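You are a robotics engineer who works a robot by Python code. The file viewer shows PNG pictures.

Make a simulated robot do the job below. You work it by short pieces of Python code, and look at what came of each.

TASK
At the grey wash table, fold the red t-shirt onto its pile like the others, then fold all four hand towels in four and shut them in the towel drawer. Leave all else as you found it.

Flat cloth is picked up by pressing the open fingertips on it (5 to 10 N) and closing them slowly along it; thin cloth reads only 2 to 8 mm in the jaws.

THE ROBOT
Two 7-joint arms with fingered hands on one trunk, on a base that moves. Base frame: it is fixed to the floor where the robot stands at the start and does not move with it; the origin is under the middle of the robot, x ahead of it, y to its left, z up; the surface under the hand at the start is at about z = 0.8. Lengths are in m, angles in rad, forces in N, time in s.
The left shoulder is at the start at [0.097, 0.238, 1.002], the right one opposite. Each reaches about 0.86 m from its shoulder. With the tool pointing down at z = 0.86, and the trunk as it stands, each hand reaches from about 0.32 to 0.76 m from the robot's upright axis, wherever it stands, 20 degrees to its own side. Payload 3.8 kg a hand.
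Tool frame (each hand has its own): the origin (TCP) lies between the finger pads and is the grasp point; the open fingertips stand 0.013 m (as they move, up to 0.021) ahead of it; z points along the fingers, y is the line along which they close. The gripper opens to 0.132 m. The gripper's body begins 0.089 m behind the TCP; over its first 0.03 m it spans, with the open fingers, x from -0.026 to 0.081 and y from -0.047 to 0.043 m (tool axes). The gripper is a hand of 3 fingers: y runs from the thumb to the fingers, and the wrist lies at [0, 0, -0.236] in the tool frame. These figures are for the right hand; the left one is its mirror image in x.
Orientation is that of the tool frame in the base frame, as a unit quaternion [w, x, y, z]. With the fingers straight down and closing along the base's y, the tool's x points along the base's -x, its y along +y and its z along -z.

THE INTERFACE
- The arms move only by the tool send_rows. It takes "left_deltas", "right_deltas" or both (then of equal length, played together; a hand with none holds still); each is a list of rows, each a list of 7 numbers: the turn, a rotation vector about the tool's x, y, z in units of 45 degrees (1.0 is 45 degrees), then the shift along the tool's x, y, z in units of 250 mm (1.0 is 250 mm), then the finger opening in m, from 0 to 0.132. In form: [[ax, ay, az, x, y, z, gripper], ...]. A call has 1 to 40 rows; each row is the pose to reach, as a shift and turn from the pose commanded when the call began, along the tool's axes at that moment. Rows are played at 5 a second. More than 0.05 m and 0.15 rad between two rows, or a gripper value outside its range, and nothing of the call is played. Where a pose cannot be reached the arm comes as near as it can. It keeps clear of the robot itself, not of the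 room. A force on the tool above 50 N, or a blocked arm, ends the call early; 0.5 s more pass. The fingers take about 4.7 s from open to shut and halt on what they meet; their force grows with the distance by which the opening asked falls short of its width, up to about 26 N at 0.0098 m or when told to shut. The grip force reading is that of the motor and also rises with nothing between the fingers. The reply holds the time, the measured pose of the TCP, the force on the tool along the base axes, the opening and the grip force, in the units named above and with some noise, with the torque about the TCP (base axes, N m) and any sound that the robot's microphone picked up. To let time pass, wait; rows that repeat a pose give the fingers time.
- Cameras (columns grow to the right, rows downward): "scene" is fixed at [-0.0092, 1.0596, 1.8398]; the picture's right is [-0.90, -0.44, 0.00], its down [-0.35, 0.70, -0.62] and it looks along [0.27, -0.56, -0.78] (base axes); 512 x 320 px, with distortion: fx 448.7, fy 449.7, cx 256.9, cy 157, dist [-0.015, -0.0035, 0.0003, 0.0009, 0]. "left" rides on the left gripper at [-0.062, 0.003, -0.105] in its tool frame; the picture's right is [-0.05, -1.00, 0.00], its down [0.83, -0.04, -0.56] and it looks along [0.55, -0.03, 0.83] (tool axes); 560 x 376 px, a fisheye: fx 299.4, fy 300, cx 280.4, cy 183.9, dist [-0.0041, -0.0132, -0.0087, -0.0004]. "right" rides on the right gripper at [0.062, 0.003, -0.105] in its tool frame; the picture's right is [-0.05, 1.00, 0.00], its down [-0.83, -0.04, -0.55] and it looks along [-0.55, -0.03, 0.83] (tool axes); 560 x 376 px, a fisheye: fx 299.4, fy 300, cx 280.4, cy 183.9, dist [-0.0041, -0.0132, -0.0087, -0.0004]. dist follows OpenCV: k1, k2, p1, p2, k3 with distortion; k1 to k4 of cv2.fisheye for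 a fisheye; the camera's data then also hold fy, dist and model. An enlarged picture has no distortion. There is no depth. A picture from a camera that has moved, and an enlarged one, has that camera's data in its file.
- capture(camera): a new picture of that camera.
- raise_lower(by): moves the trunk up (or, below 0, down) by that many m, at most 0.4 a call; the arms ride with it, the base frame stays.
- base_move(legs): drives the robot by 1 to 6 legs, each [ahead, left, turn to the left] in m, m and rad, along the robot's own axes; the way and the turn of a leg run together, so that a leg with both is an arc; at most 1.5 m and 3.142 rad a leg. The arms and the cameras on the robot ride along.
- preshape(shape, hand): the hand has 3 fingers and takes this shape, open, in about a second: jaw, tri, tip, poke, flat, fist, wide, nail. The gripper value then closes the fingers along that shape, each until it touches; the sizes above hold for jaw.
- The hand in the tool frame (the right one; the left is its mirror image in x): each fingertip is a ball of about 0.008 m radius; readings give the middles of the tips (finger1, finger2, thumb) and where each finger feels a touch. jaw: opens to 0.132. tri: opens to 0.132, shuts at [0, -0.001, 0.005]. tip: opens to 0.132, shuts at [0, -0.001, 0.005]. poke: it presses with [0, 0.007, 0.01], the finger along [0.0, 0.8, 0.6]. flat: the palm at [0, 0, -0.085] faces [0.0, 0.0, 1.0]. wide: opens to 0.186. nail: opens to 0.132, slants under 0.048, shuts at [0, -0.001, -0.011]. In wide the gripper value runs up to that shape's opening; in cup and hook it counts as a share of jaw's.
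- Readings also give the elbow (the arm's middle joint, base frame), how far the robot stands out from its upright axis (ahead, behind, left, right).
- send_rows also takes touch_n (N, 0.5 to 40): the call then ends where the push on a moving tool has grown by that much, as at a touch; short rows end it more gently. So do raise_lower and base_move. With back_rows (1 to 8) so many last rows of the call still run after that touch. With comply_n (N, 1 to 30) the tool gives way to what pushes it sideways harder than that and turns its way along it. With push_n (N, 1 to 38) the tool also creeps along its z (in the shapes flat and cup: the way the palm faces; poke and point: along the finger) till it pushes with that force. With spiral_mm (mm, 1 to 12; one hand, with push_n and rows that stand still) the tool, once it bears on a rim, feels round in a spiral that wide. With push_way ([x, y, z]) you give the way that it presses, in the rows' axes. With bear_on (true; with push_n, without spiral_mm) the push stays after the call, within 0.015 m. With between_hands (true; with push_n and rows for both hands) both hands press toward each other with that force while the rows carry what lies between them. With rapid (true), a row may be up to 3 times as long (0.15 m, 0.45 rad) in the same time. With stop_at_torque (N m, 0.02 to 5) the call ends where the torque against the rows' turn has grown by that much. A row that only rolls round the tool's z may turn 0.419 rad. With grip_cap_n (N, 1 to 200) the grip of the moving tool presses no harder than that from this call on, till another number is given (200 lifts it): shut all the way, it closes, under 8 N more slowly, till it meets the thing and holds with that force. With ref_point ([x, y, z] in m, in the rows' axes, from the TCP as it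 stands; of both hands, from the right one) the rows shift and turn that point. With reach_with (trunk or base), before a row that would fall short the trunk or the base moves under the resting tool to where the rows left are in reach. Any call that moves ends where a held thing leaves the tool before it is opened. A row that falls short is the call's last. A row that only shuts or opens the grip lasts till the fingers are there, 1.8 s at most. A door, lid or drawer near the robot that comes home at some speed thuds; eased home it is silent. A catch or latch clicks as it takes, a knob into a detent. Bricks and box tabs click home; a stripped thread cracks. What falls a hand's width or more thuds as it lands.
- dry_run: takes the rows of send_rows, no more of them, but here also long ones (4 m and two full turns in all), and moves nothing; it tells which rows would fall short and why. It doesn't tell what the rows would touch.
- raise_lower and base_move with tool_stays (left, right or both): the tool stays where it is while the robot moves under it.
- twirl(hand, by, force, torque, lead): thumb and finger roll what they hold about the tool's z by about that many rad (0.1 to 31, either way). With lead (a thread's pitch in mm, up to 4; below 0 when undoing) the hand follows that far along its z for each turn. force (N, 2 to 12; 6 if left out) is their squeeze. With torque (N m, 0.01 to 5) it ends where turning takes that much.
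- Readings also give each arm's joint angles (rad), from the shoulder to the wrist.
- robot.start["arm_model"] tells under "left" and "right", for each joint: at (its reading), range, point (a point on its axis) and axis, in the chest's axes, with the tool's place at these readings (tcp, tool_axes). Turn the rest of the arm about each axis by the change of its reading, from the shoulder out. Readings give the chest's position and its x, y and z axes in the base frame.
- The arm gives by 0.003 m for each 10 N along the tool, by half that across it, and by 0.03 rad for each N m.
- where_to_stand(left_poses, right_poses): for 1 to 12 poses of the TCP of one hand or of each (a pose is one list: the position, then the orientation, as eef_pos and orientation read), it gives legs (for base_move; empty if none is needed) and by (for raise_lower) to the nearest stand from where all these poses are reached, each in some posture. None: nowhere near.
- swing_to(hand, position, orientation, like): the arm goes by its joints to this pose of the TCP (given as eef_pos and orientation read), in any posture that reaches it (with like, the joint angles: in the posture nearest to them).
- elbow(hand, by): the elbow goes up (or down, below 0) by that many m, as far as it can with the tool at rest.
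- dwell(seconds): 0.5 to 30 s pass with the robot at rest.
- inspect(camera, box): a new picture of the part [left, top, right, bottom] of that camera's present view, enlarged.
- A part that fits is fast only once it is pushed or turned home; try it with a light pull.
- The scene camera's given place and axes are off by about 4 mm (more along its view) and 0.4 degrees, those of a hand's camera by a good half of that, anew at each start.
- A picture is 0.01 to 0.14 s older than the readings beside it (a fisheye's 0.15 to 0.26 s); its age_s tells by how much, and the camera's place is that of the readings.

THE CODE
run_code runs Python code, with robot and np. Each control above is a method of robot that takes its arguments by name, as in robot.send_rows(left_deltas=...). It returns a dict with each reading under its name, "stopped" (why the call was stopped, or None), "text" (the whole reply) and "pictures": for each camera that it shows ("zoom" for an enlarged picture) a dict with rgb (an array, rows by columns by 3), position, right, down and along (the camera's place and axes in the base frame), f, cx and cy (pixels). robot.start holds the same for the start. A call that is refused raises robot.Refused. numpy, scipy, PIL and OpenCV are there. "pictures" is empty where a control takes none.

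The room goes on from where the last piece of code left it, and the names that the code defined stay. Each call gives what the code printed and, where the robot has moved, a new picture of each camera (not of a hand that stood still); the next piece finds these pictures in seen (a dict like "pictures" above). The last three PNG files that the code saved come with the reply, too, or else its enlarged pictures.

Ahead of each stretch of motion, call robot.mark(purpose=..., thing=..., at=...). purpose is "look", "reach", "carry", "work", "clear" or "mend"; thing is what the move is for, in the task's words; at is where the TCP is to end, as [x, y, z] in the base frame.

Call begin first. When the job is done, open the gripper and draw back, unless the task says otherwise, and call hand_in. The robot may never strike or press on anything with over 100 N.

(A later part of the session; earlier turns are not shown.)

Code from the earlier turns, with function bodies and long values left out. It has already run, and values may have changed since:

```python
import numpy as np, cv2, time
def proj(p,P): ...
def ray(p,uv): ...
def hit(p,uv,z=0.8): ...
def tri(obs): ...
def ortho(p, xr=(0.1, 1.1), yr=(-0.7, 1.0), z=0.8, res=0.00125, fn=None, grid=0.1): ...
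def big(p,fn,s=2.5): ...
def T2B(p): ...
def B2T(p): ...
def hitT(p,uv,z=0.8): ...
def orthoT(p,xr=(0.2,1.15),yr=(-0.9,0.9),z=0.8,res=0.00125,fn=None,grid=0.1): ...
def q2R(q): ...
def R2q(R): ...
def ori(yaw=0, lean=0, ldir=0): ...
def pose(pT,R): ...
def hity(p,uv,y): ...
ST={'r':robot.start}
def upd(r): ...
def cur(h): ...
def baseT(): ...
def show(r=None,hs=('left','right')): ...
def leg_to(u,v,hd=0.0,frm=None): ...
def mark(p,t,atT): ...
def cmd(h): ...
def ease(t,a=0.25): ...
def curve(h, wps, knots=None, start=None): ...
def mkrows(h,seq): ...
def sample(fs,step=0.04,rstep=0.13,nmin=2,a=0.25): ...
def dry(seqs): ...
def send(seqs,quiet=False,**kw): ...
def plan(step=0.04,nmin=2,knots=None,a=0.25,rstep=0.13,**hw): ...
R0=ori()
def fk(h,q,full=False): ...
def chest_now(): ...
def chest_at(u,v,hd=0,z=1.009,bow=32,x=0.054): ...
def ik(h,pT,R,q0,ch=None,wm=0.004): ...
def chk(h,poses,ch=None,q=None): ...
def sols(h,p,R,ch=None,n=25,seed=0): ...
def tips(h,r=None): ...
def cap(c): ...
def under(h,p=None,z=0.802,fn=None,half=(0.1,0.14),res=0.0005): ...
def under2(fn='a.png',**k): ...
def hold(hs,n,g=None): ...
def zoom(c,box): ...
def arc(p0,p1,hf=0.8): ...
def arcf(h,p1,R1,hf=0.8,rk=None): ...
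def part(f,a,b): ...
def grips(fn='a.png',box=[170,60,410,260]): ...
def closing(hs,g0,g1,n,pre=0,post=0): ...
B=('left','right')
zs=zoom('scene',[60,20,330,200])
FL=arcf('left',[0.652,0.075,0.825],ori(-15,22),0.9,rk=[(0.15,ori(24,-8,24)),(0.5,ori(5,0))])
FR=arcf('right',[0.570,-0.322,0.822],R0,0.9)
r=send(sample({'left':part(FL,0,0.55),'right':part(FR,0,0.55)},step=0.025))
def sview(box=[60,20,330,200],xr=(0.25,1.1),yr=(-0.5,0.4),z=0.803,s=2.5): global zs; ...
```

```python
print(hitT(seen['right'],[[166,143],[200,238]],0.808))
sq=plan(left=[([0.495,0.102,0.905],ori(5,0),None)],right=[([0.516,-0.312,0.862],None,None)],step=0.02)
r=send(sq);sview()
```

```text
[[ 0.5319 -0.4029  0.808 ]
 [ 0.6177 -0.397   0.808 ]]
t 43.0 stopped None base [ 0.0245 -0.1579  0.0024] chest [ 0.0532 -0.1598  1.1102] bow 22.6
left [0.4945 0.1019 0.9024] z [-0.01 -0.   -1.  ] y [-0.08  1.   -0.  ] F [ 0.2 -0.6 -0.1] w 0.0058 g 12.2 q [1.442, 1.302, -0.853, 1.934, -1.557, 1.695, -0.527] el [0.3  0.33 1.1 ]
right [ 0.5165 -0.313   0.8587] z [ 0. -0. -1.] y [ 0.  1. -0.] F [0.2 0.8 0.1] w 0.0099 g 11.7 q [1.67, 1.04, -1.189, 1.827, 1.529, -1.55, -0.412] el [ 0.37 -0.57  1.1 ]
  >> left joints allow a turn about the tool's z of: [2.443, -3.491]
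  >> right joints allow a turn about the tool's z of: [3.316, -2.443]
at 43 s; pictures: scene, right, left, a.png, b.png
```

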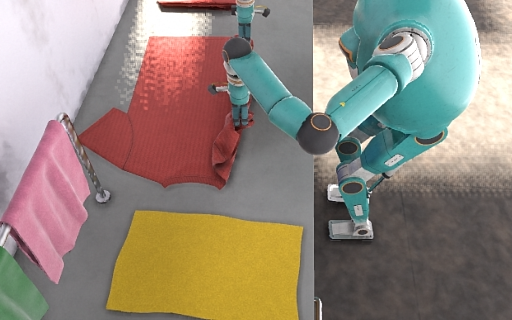

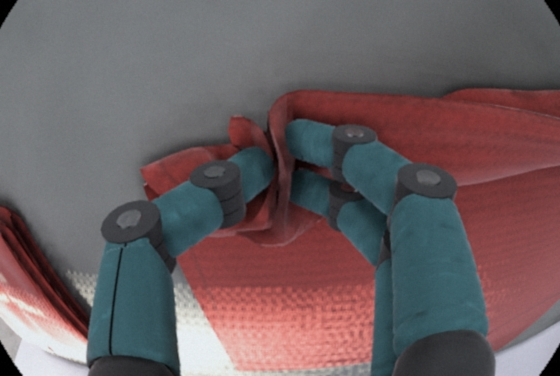

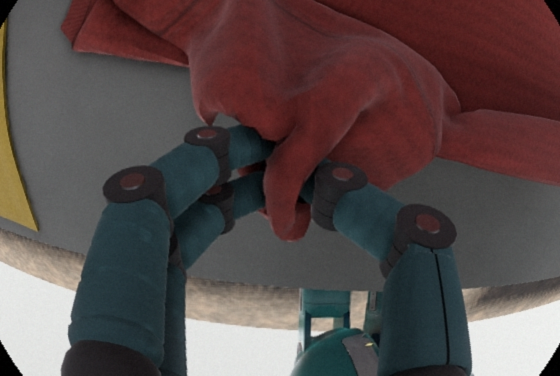

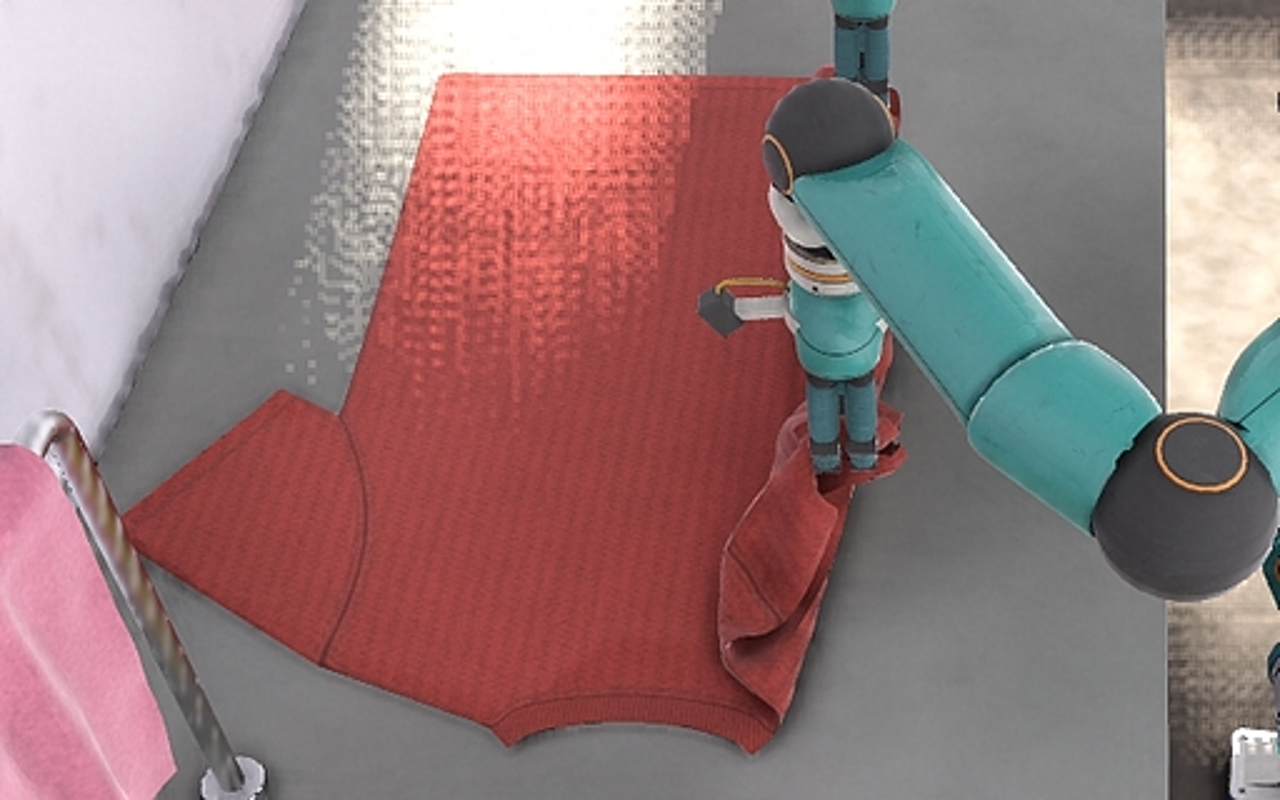

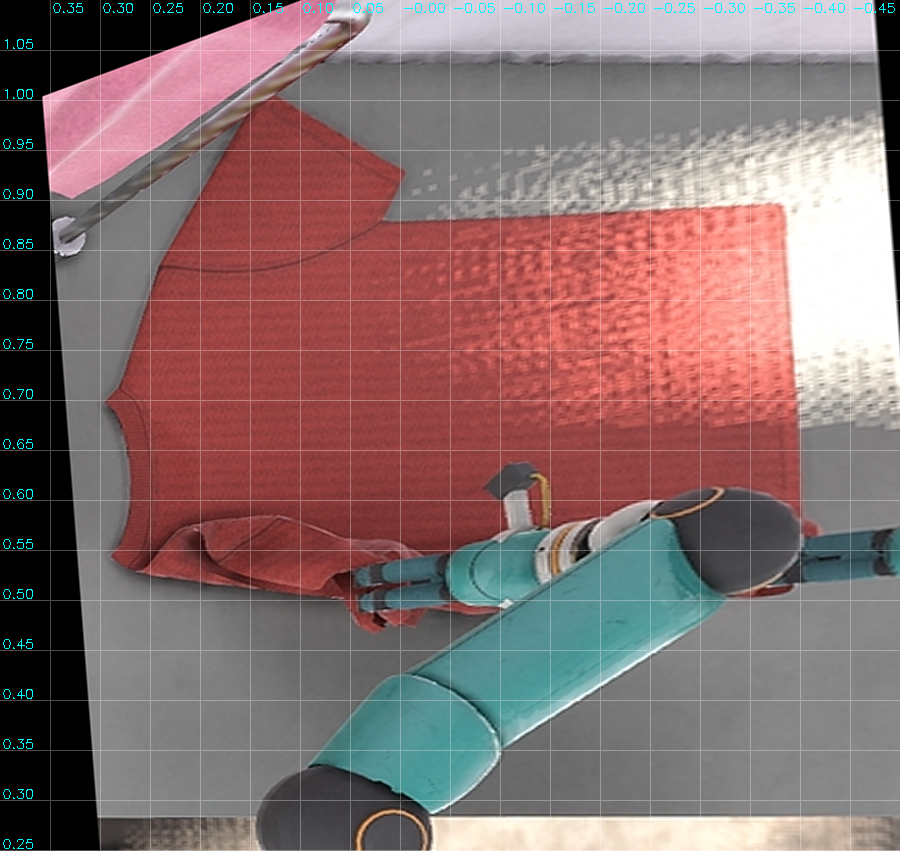

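```python
mark('mend','red t-shirt',[0.36,0.09,0.835])
sq=plan(left=[([0.43,0.095,0.895],ori(12,-4,12),None),([0.358,0.088,0.84],ori(22,-6,22),None)],right=[([0.49,-0.315,0.858],None,None),([0.465,-0.32,0.845],None,None)],step=0.025,knots=[0.45,1])
print(dry(sq));r=send(sq);sview()
```

```text
every row is in reach
t 45.9 stopped None base [ 0.0245 -0.1579  0.0024] chest [ 0.0536 -0.1599  1.1095] bow 22.7
left [0.3576 0.0883 0.838 ] z [-0.1  -0.04 -0.99] y [-0.37  0.93  0.  ] F [ 0.4 -0.8  0.1] w 0.0055 g 11.7 q [1.208, 1.466, -0.876, 2.367, -1.559, 1.496, 0.005] el [0.25 0.36 1.1 ]
right [ 0.4646 -0.3199  0.8453] z [-0. -0. -1.] y [ 0.  1. -0.] F [-0.1  0.7  0.1] w 0.0099 g 11.6 q [1.63, 1.121, -1.208, 2.037, 1.513, -1.513, -0.286] el [ 0.35 -0.6   1.1 ]
  >> left joints allow a turn about the tool's z of: [2.967, -2.967]
  >> right joints allow a turn about the tool's z of: [3.316, -2.618]
at 46 s; pictures: scene, right, left, a.png, b.png
```

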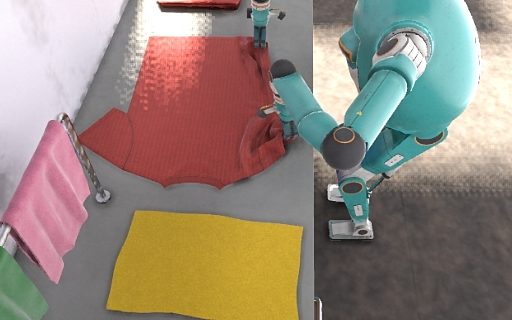

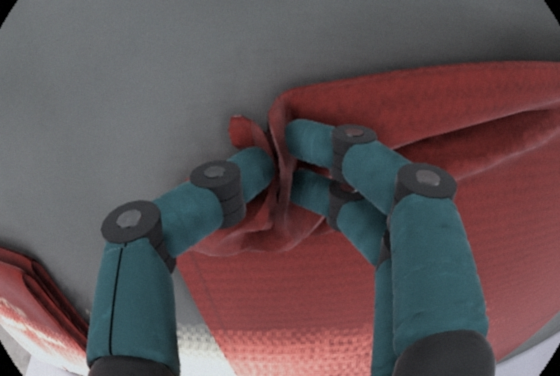

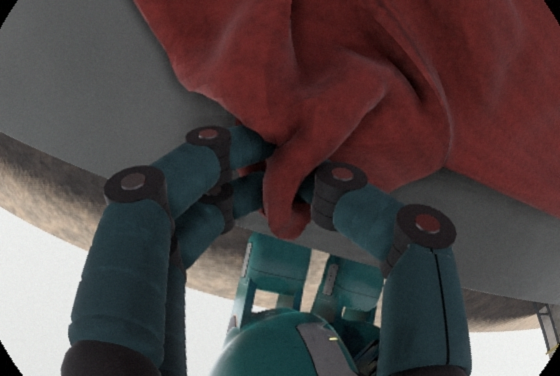

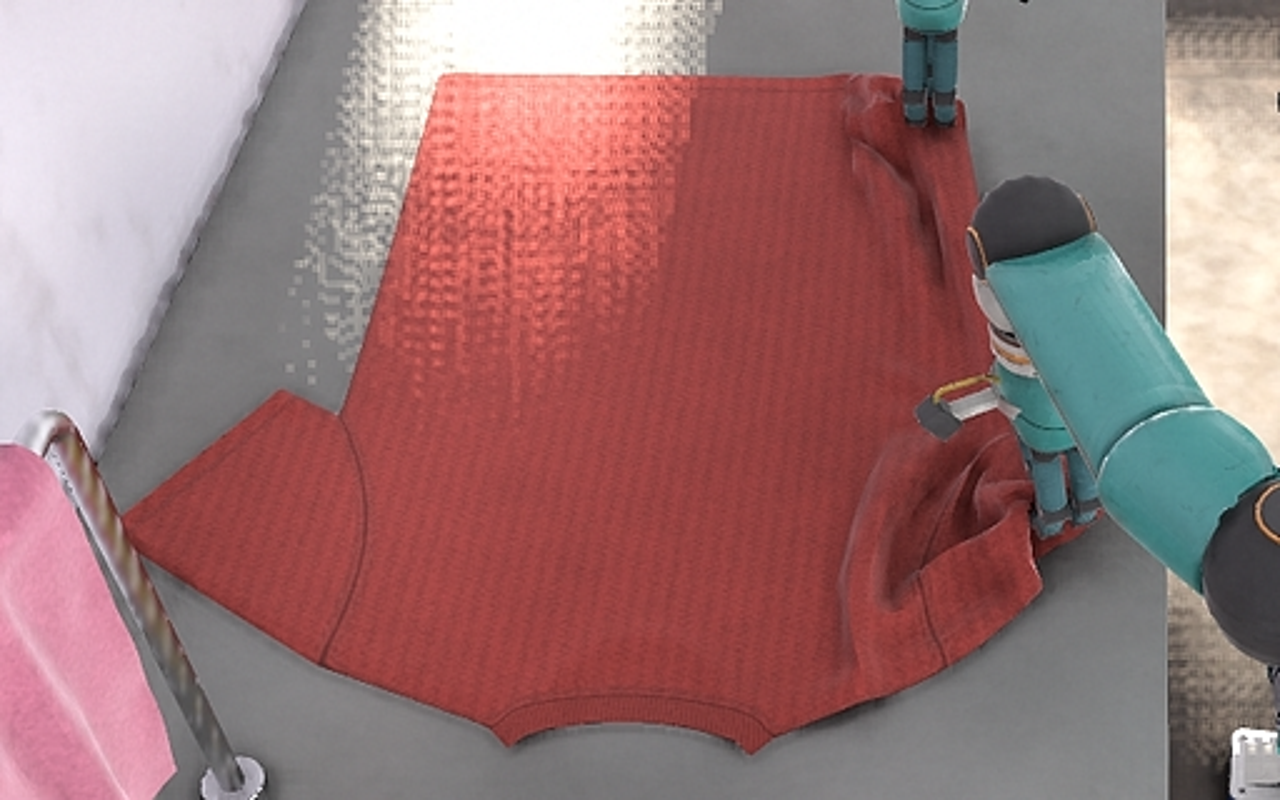

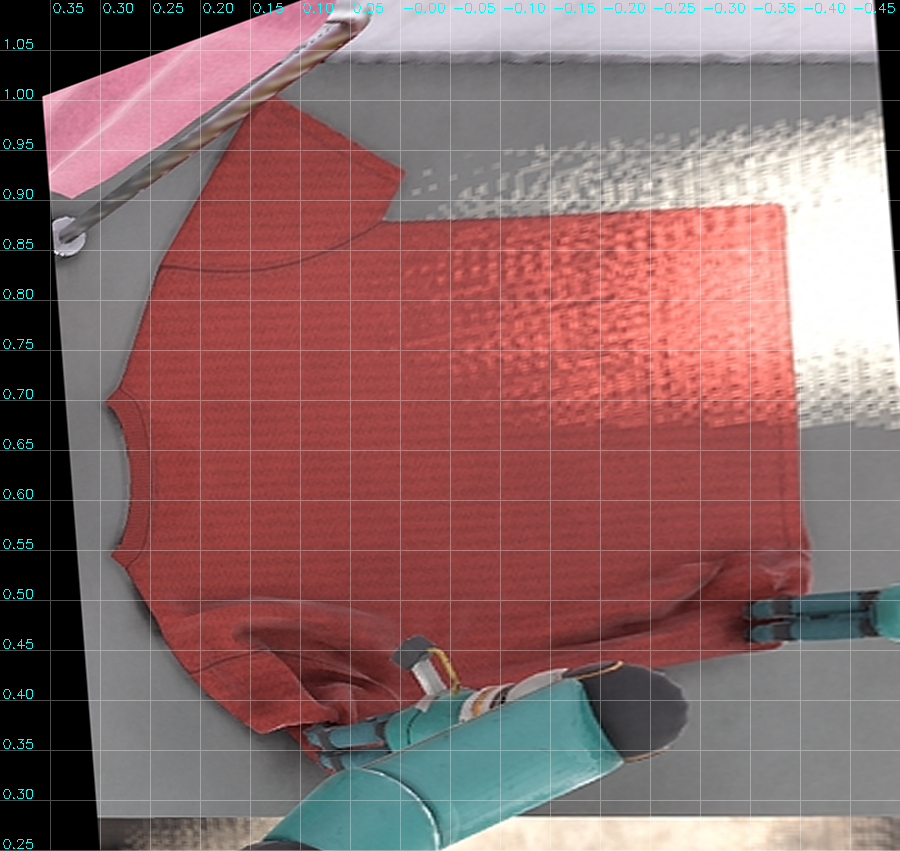

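```python
mark('work','red t-shirt',[0.60,0.105,0.83])
sq=plan(left=[([0.465,0.105,0.905],ori(8,-10,8),None),([0.56,0.107,0.868],ori(0,-15),None)],right=[([0.495,-0.315,0.860],ori(0,-10),None),([0.540,-0.312,0.842],ori(0,-25),None)],step=0.025,knots=[0.55,1])
print(dry(sq));r=send(sq);sview()
```

```text
every row is in reach
t 49.3 stopped None base [ 0.0245 -0.1579  0.0024] chest [ 0.0533 -0.1598  1.1101] bow 22.6
left [0.5597 0.1074 0.8654] z [-0.26 -0.   -0.97] y [-0.  1. -0.] F [ 0.1 -0.7 -0.1] w 0.0053 g 12.2 q [1.623, 1.047, -1.107, 1.326, -1.473, 1.785, -0.92] el [0.36 0.26 1.09]
right [ 0.5394 -0.3117  0.8423] z [-0.42 -0.01 -0.91] y [-0.    1.   -0.01] F [ 1.1  1.6 -0.2] w 0.0099 g 12.1 q [1.714, 0.768, -1.237, 1.166, 1.792, -1.815, -0.78] el [ 0.41 -0.49  1.08]
  >> left joints allow a turn about the tool's z of: [2.094, -3.84]
  >> right joints allow a turn about the tool's z of: [3.84, -2.094]
at 49 s; pictures: scene, right, left, a.png, b.png
```

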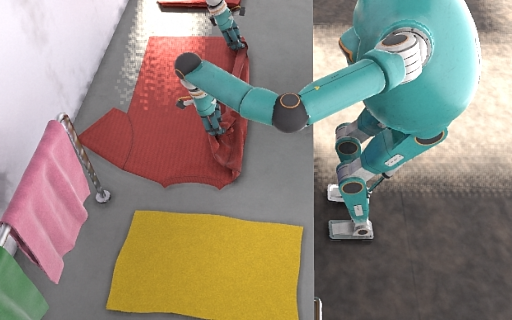

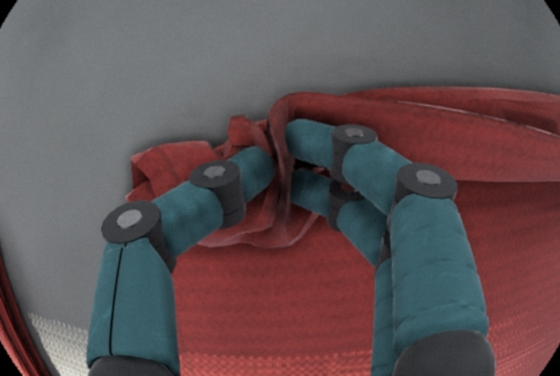

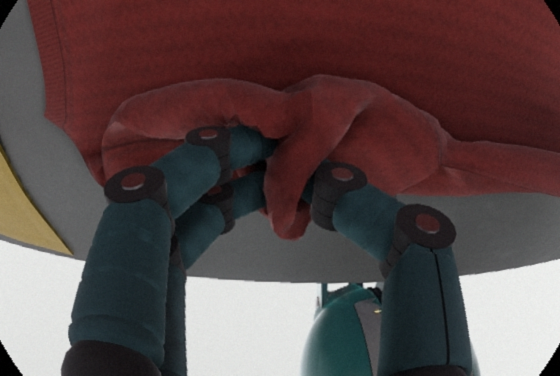

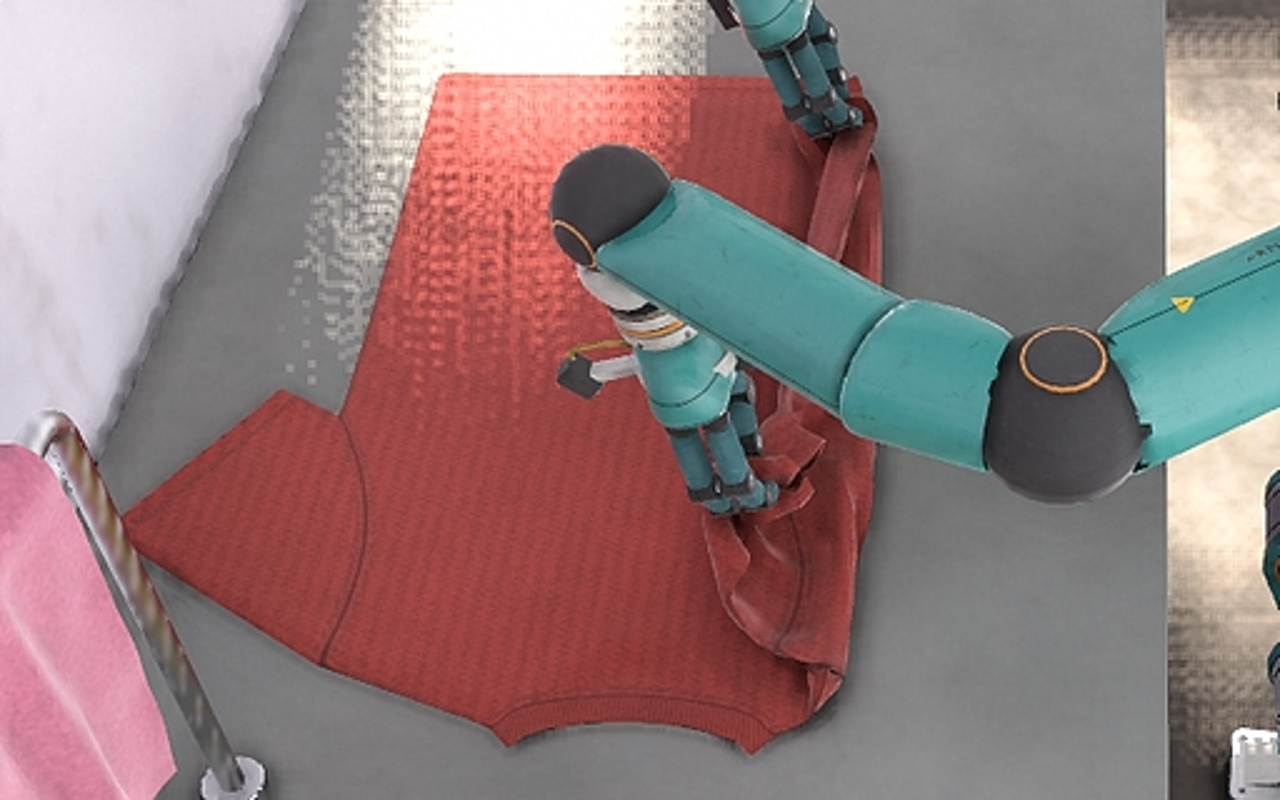

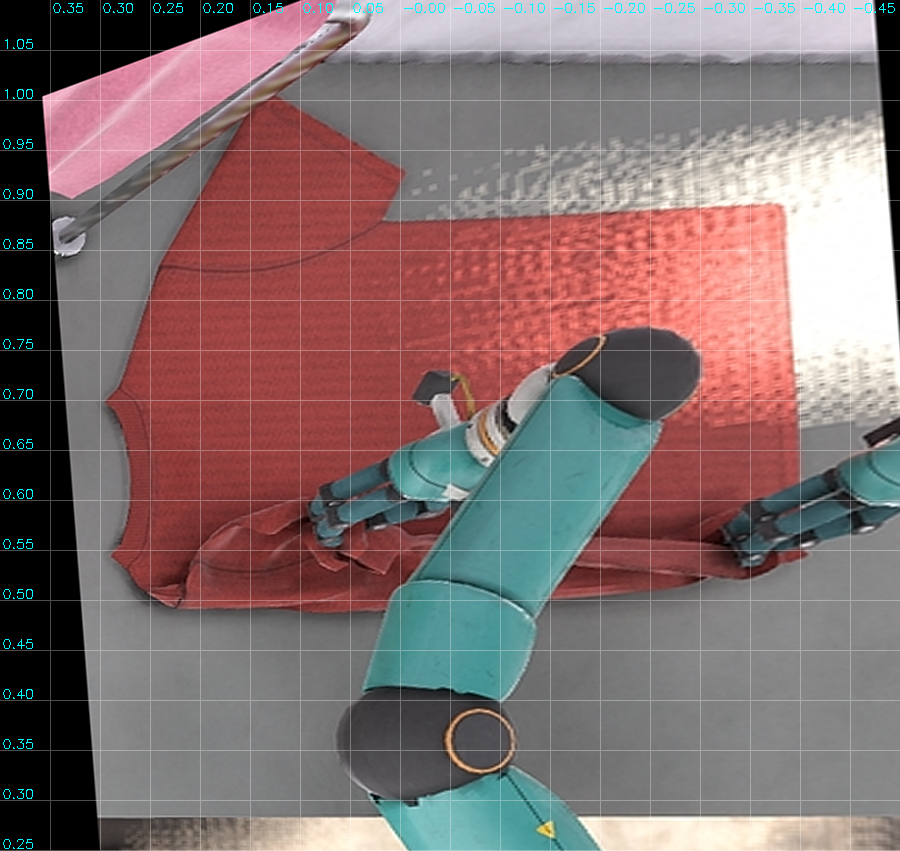

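```python
sq=plan(left=[([0.612,0.108,0.832],ori(-8,-14),None)],right=[([0.542,-0.322,0.826],ori(0,-33),None)],step=0.02)
print(dry(sq));r=send(sq)
sview()
```

```text
every row is in reach
t 51.1 stopped None base [ 0.0245 -0.1579  0.0024] chest [ 0.0532 -0.1599  1.1101] bow 22.6
left [0.6111 0.1086 0.8292] z [-0.25 -0.   -0.97] y [ 0.13  0.99 -0.04] F [-0.4 -1.9  0.3] w 0.0053 g 11.9 q [1.653, 0.874, -1.152, 0.977, -1.555, 1.738, -1.25] el [0.39 0.21 1.08]
right [ 0.5418 -0.3211  0.8265] z [-0.54  0.   -0.84] y [0. 1. 0.] F [1.2 2.9 0.6] w 0.0098 g 12.3 q [1.703, 0.665, -1.258, 0.909, 1.819, -1.911, -0.925] el [ 0.41 -0.47  1.07]
  >> left joints allow a turn about the tool's z of: [1.745, -4.189]
  >> right joints allow a turn about the tool's z of: [4.014, -2.094]
at 51 s; pictures: scene, right, left, a.png, b.png
```

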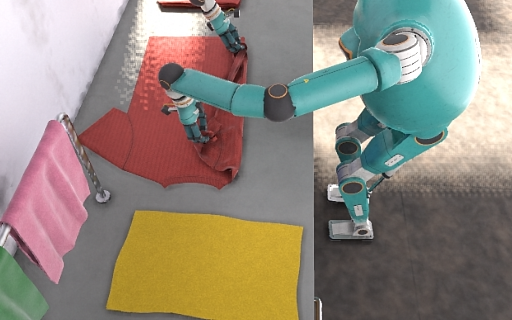

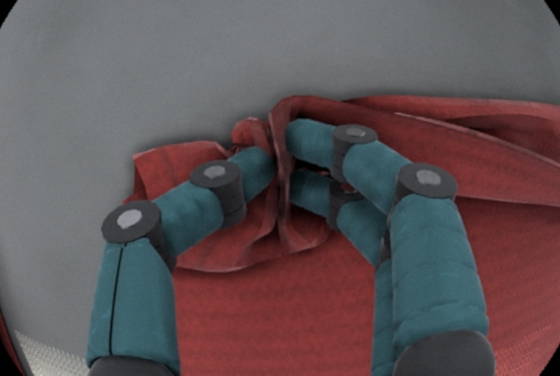

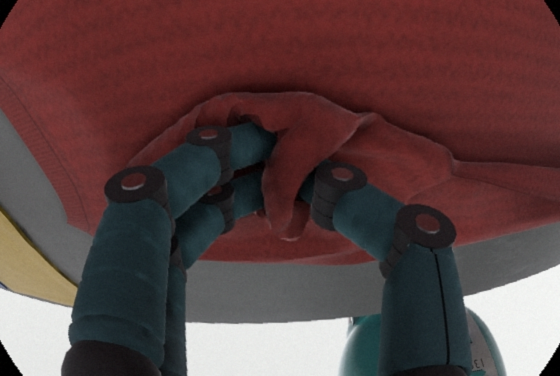

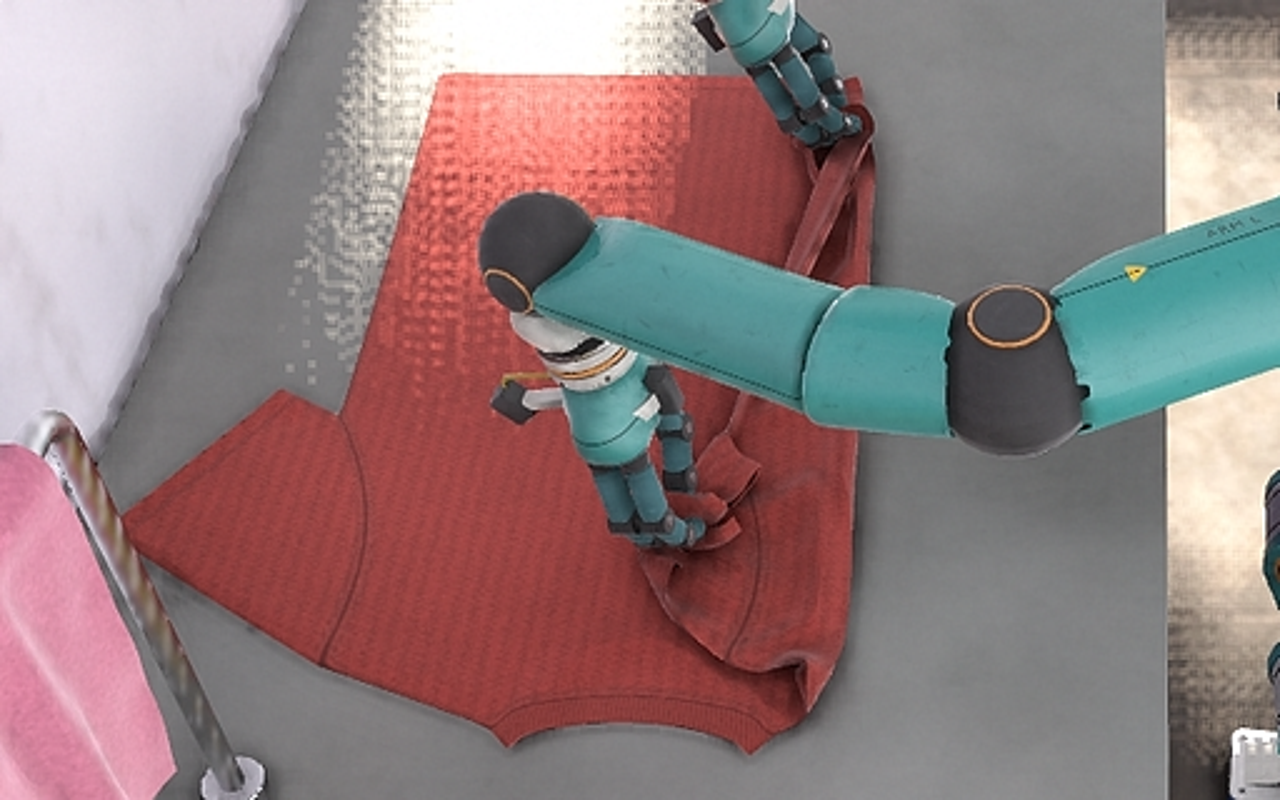

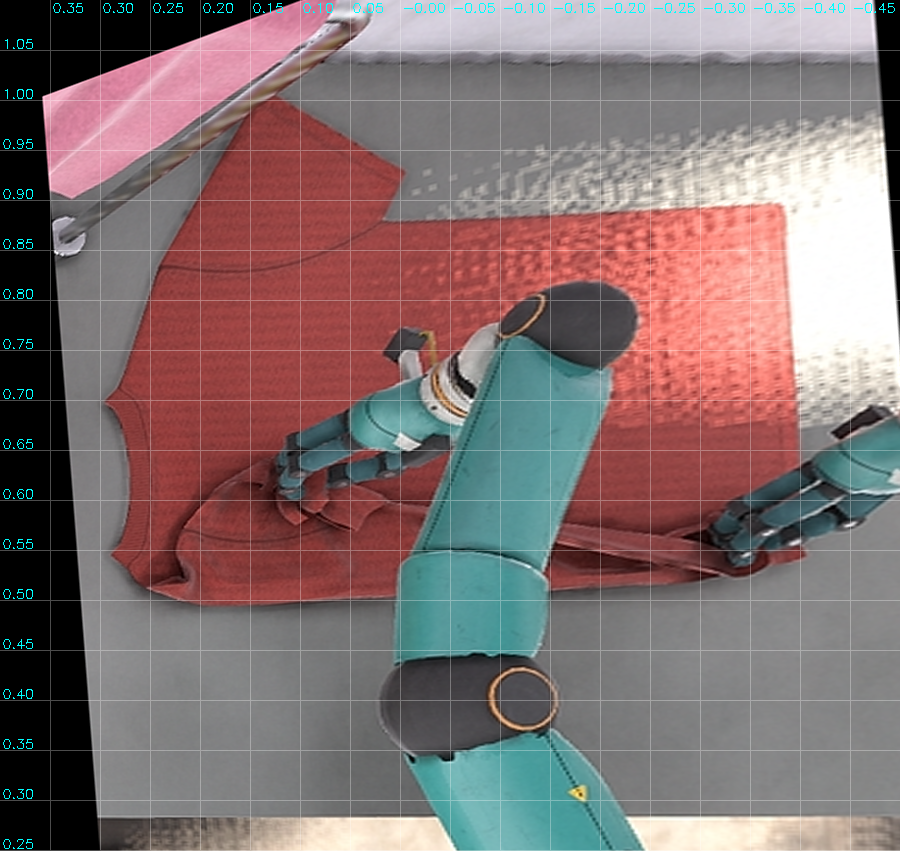

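```python
mark('clear','red t-shirt',[0.58,0.11,0.95])
pl,Rl,_=cmd('left');pr,Rr,_=cmd('right')
sq=plan(left=[(pl+[0.002,0,0.004],None,0.045),(pl+[0.005,0,0.04],ori(0,-5),0.07),([0.62,0.12,0.96],ori(0,15),0.075)],
        right=[(pr+[0.003,0,0.004],None,0.045),(pr+[0.012,0,0.04],ori(0,-22),0.07),([0.60,-0.33,0.96],ori(0,10),0.075)],nmin=20,knots=[0.4,0.65,1],a=0.15)
print(len(sq['left']),dry(sq));r=send(sq);sview()
```

```text
20 every row is in reach
t 56.2 stopped None base [ 0.0245 -0.1579  0.0024] chest [ 0.0534 -0.1599  1.1096] bow 22.7
left [0.6198 0.1197 0.9601] z [ 0.26  0.   -0.97] y [0. 1. 0.] F [0.1 0.1 0.1] w 0.0745 g 0.1 q [1.682, 1.257, -1.002, 1.632, -1.684, 1.546, -0.815] el [0.33 0.3  1.14]
right [ 0.5998 -0.3292  0.9604] z [ 0.17 -0.   -0.99] y [-0.  1. -0.] F [-0.4  0.5  0.2] w 0.0737 g 0.0 q [1.852, 1.049, -1.145, 1.621, 1.525, -1.609, -0.583] el [ 0.38 -0.56  1.15]
  >> left joints allow a turn about the tool's z of: [2.094, -3.84]
  >> right joints allow a turn about the tool's z of: [3.491, -2.269]
at 56 s; pictures: scene, right, left, a.png, b.png
```

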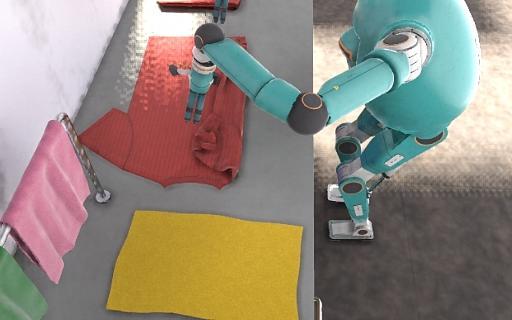

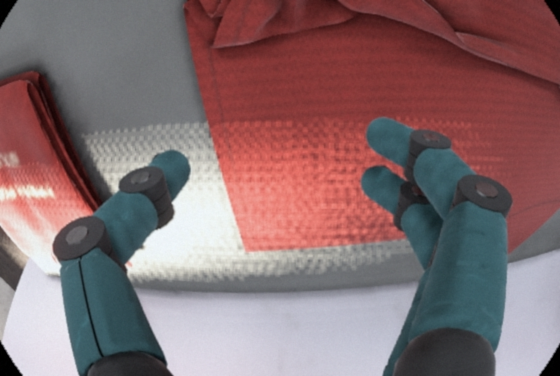

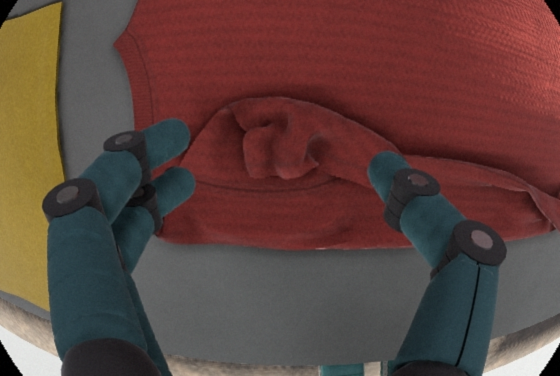

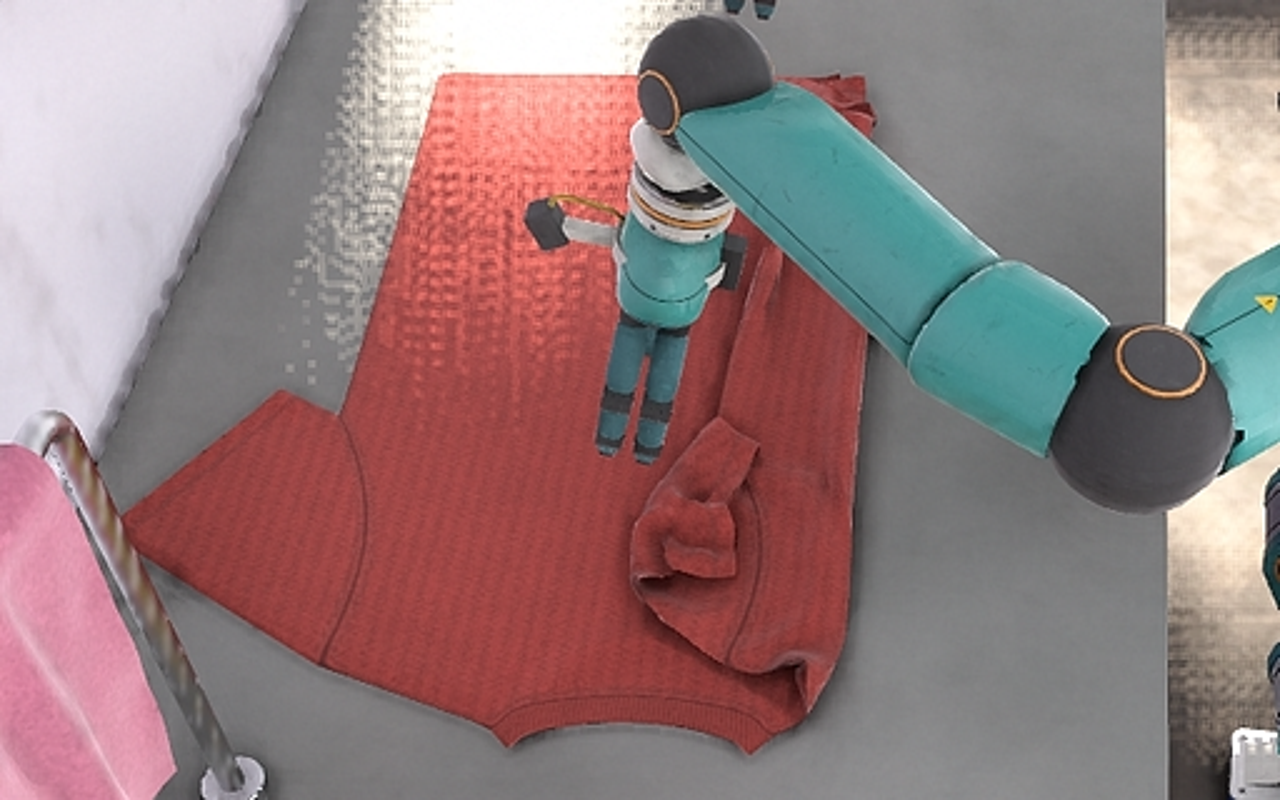

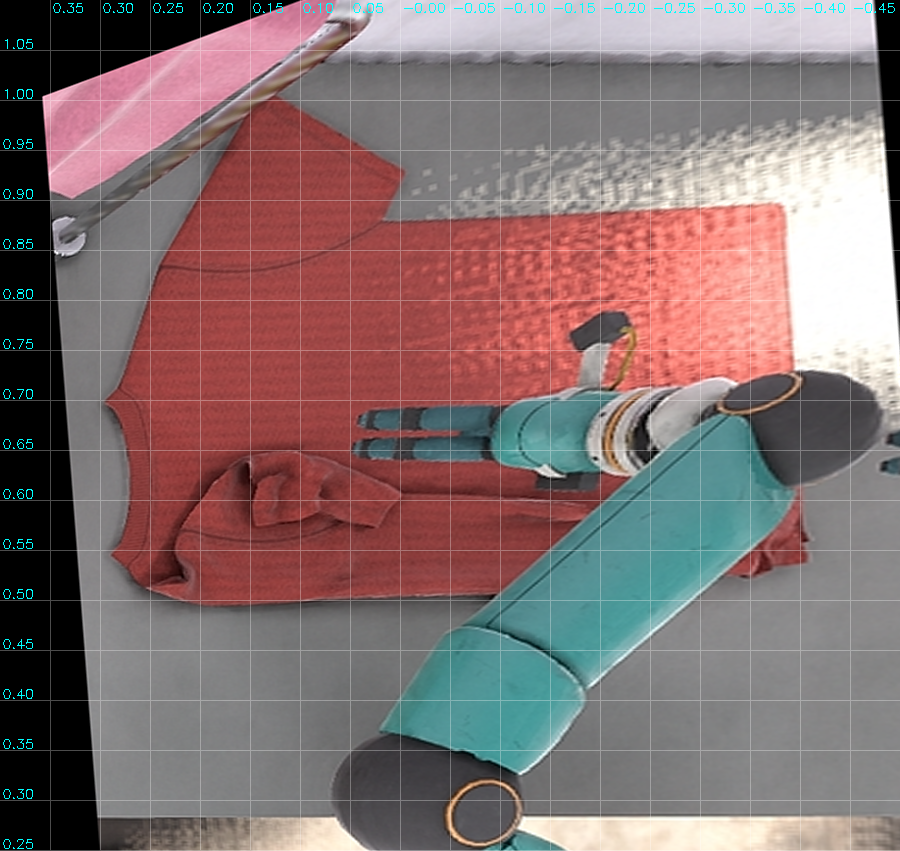

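```python
a=zoom('left',[190,50,410,270]);big(a,'a.png',1.8)
b=zoom('right',[160,0,380,60]);big(b,'b.png',1.8)
big(zoom('scene',[180,105,260,195]),'c.png',2.5)
```

```text
at 56 s; pictures: a.png, b.png, c.png
```

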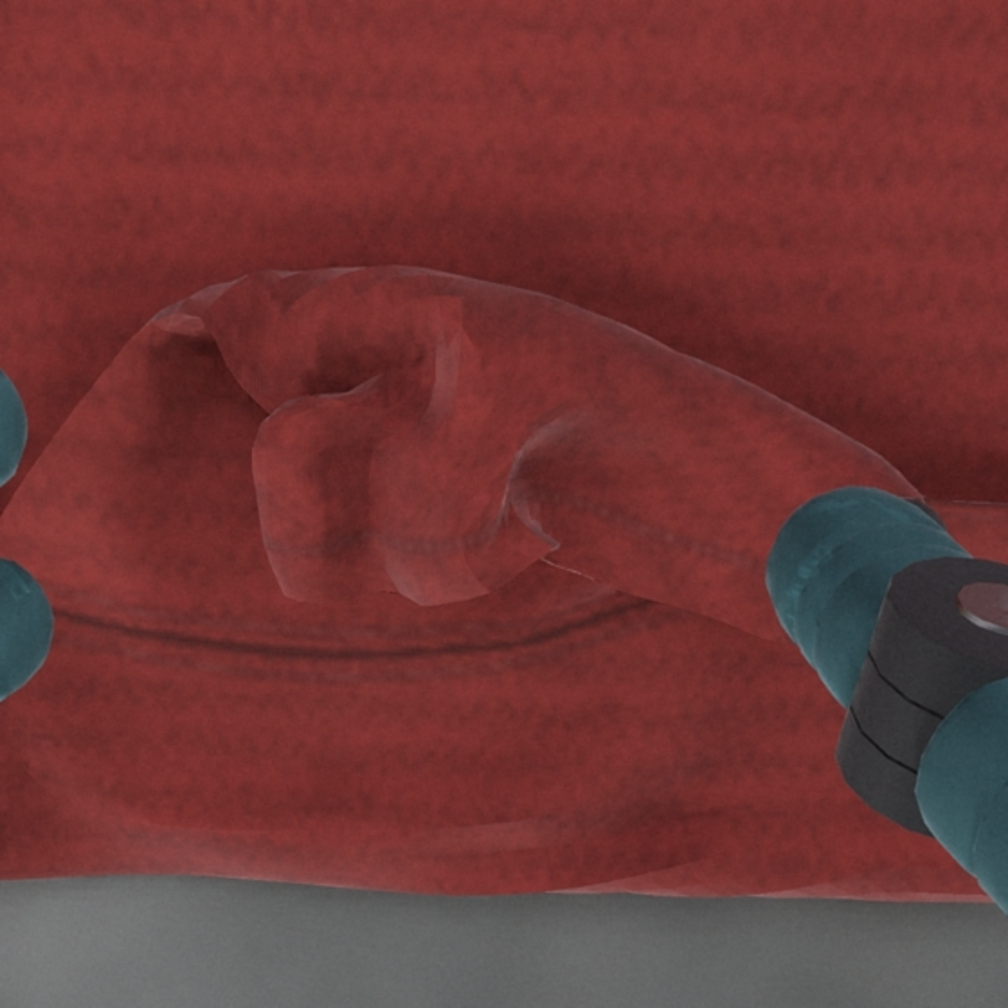

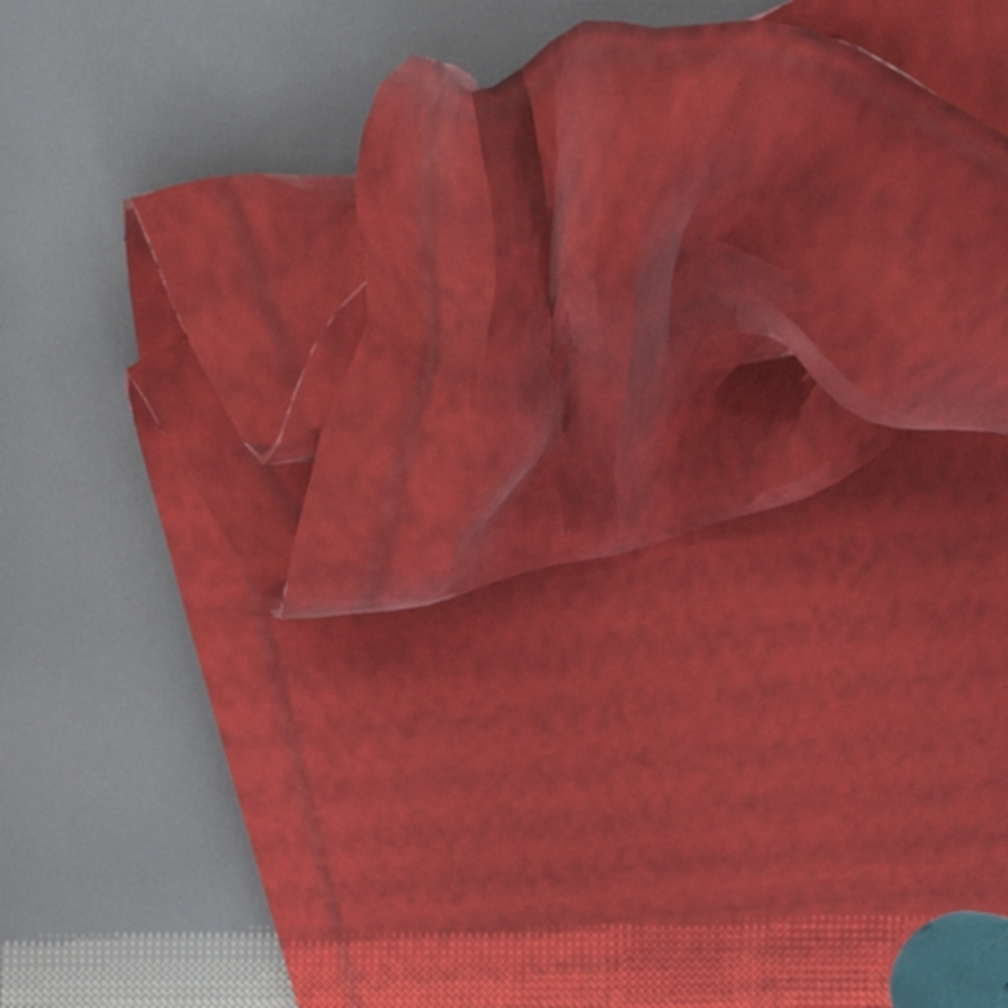

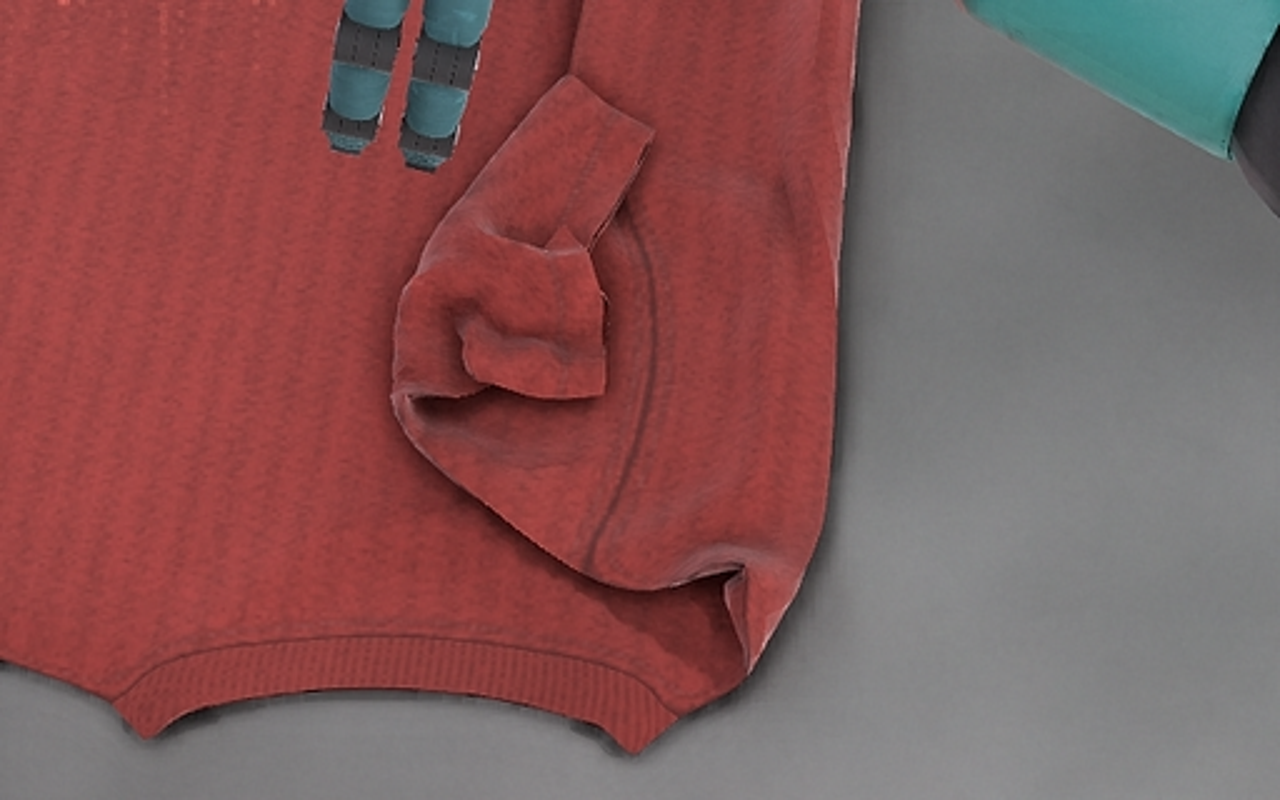

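```python
c=zoom('scene',[180,105,260,195])
def triT(obs):
    X,e=tri(obs);return B2T(X),np.round(e,4)
for pc,pa in [((605,395),(285,597)),((400,397),(155,322)),((570,228),(557,546)),((570,75),(920,498)),((465,322),(272,412))]:
    print(triT([(c,np.array(pc)/2.5),(a,np.array(pa)/1.8)]))
ch=chest_at(0.225,-0.13,0,1.11,22.7,0.029)
for l in (0,10,20,30):
    print('lean',l)
    chk('left',[([0.80,0.1,0.9],ori(0,l)),([0.945,0.10,0.815],ori(-28,l,0))],ch)
    chk('right',[([0.8,-0.33,0.9],ori(0,l)),([0.865,-0.33,0.815],ori(0,l))],ch)
```

```text
(array([0.5702, 0.1445, 0.8033]), array([0.0031, 0.0031]))
(array([0.6338, 0.1693, 0.8249]), array([0.0022, 0.0022]))
(array([0.5893, 0.0835, 0.8182]), array([0.0032, 0.0032]))
(array([0.6016, 0.001 , 0.8083]), array([0.0037, 0.0037]))
(array([0.6167, 0.144 , 0.8346]), array([0.0007, 0.0007]))
lean 0
left [0.8 0.1 0.9] e0.0000 [ 1.82  1.1  -1.3   1.47 -1.48  1.54 -0.8 ] el [0.57 0.29 1.14]
left [0.945 0.1   0.815] e0.0200 [ 1.84  0.47 -1.42  0.2  -1.45  1.41 -1.95] el [0.62 0.1  1.08]
right [ 0.8  -0.33  0.9 ] e0.0000 [ 1.87  1.04 -1.36  1.46  1.68 -1.52 -0.74] el [ 0.58 -0.53  1.15]
right [ 0.865 -0.33   0.815] e0.0000 [ 1.8   0.81 -1.44  1.02  1.66 -1.39 -0.97] el [ 0.61 -0.47  1.1 ]
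lean 10
left [0.8 0.1 0.9] e0.0000 [ 1.73  1.18 -1.21  1.67 -1.65  1.45 -0.67] el [0.55 0.31 1.13]
left [0.945 0.1   0.815] e0.0001 [ 1.76  0.67 -1.29  0.63 -1.64  1.29 -1.71] el [0.62 0.17 1.08]
right [ 0.8  -0.33  0.9 ] e0.0000 [ 1.81  1.13 -1.29  1.67  1.51 -1.43 -0.61] el [ 0.56 -0.55  1.14]
right [ 0.865 -0.33   0.815] e0.0000 [ 1.73  0.92 -1.37  1.3   1.46 -1.27 -0.79] el [ 0.59 -0.51  1.1 ]
lean 20
left [0.8 0.1 0.9] e0.0000 [ 1.65  1.24 -1.14  1.85 -1.83  1.37 -0.55] el [0.53 0.33 1.12]
left [0.945 0.1   0.815] e0.0001 [ 1.68  0.84 -1.27  1.02 -1.81  1.14 -1.46] el [0.6  0.23 1.08]
right [ 0.8  -0.33  0.9 ] e0.0000 [ 1.74  1.19 -1.25  1.85  1.32 -1.35 -0.47] el [ 0.55 -0.57  1.14]
right [ 0.865 -0.33   0.815] e0.0000 [ 1.66  1.   -1.32  1.51  1.23 -1.18 -0.61] el [ 0.57 -0.54  1.09]
lean 30
left [0.8 0.1 0.9] e0.0000 [ 1.55  1.29 -1.09  2.01 -2.05  1.3  -0.42] el [0.51 0.35 1.11]
left [0.945 0.1   0.815] e0.0000 [ 1.63  0.94 -1.29  1.26 -2.01  1.   -1.23] el [0.58 0.26 1.07]
right [ 0.8  -0.33  0.9 ] e0.0000 [ 1.66  1.23 -1.21  2.    1.09 -1.31 -0.34] el [ 0.53 -0.59  1.12]
right [ 0.865 -0.33   0.815] e0.0000 [ 1.58  1.06 -1.29  1.68  0.98 -1.12 -0.44] el [ 0.56 -0.56  1.08]
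at 56 s; pictures: 101_zoom.png
```

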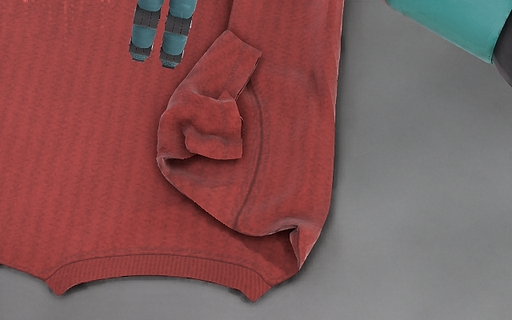

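```python
mark('mend','red t-shirt',[0.70,0.112,0.828])
RA=ori(0,20)
sq=plan(left=[([0.555,0.112,0.87],RA,0.04),([0.545,0.112,0.830],RA,0.035),([0.575,0.112,0.8265],RA,0.035),([0.645,0.112,0.8265],RA,0.04)],
        right=[([0.50,-0.335,0.87],RA,0.04),([0.488,-0.335,0.830],RA,0.035),([0.515,-0.335,0.827],RA,0.035),([0.575,-0.335,0.827],RA,0.04)],step=0.02,knots=[0.4,0.58,0.72,1])
print(len(sq['left']),dry(sq));r=send(sq);print(tips('left'),tips('right'));sview([130,20,290,200])
```

```text
24 every row is in reach
t 61.3 stopped None base [ 0.0245 -0.1579  0.0024] chest [ 0.0534 -0.1599  1.1095] bow 22.7
left [0.6453 0.1114 0.8264] z [ 0.34 -0.   -0.94] y [ 0.  1. -0.] F [-0.1  0.   0.4] w 0.0399 g 0.0 q [1.48, 1.162, -1.1, 1.611, -1.927, 1.239, -0.744] el [0.33 0.3  1.08]
right [ 0.5746 -0.3346  0.8274] z [ 0.34  0.   -0.94] y [-0.  1.  0.] F [-0.2  0.3  0.2] w 0.0399 g 0.0 q [1.606, 1.108, -1.267, 1.918, 1.138, -1.314, -0.33] el [ 0.35 -0.6   1.09]
  >> left joints allow a turn about the tool's z of: [2.269, -4.363]
  >> right joints allow a turn about the tool's z of: [4.014, -2.793]
[[0.6583 0.138  0.8258]
 [0.6367 0.1392 0.8176]
 [0.647  0.0831 0.8225]] [[ 0.5655 -0.307   0.8181]
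 [ 0.587  -0.3074  0.8268]
 [ 0.5761 -0.3626  0.8236]]
at 61 s; pictures: scene, right, left, a.png, b.png
```

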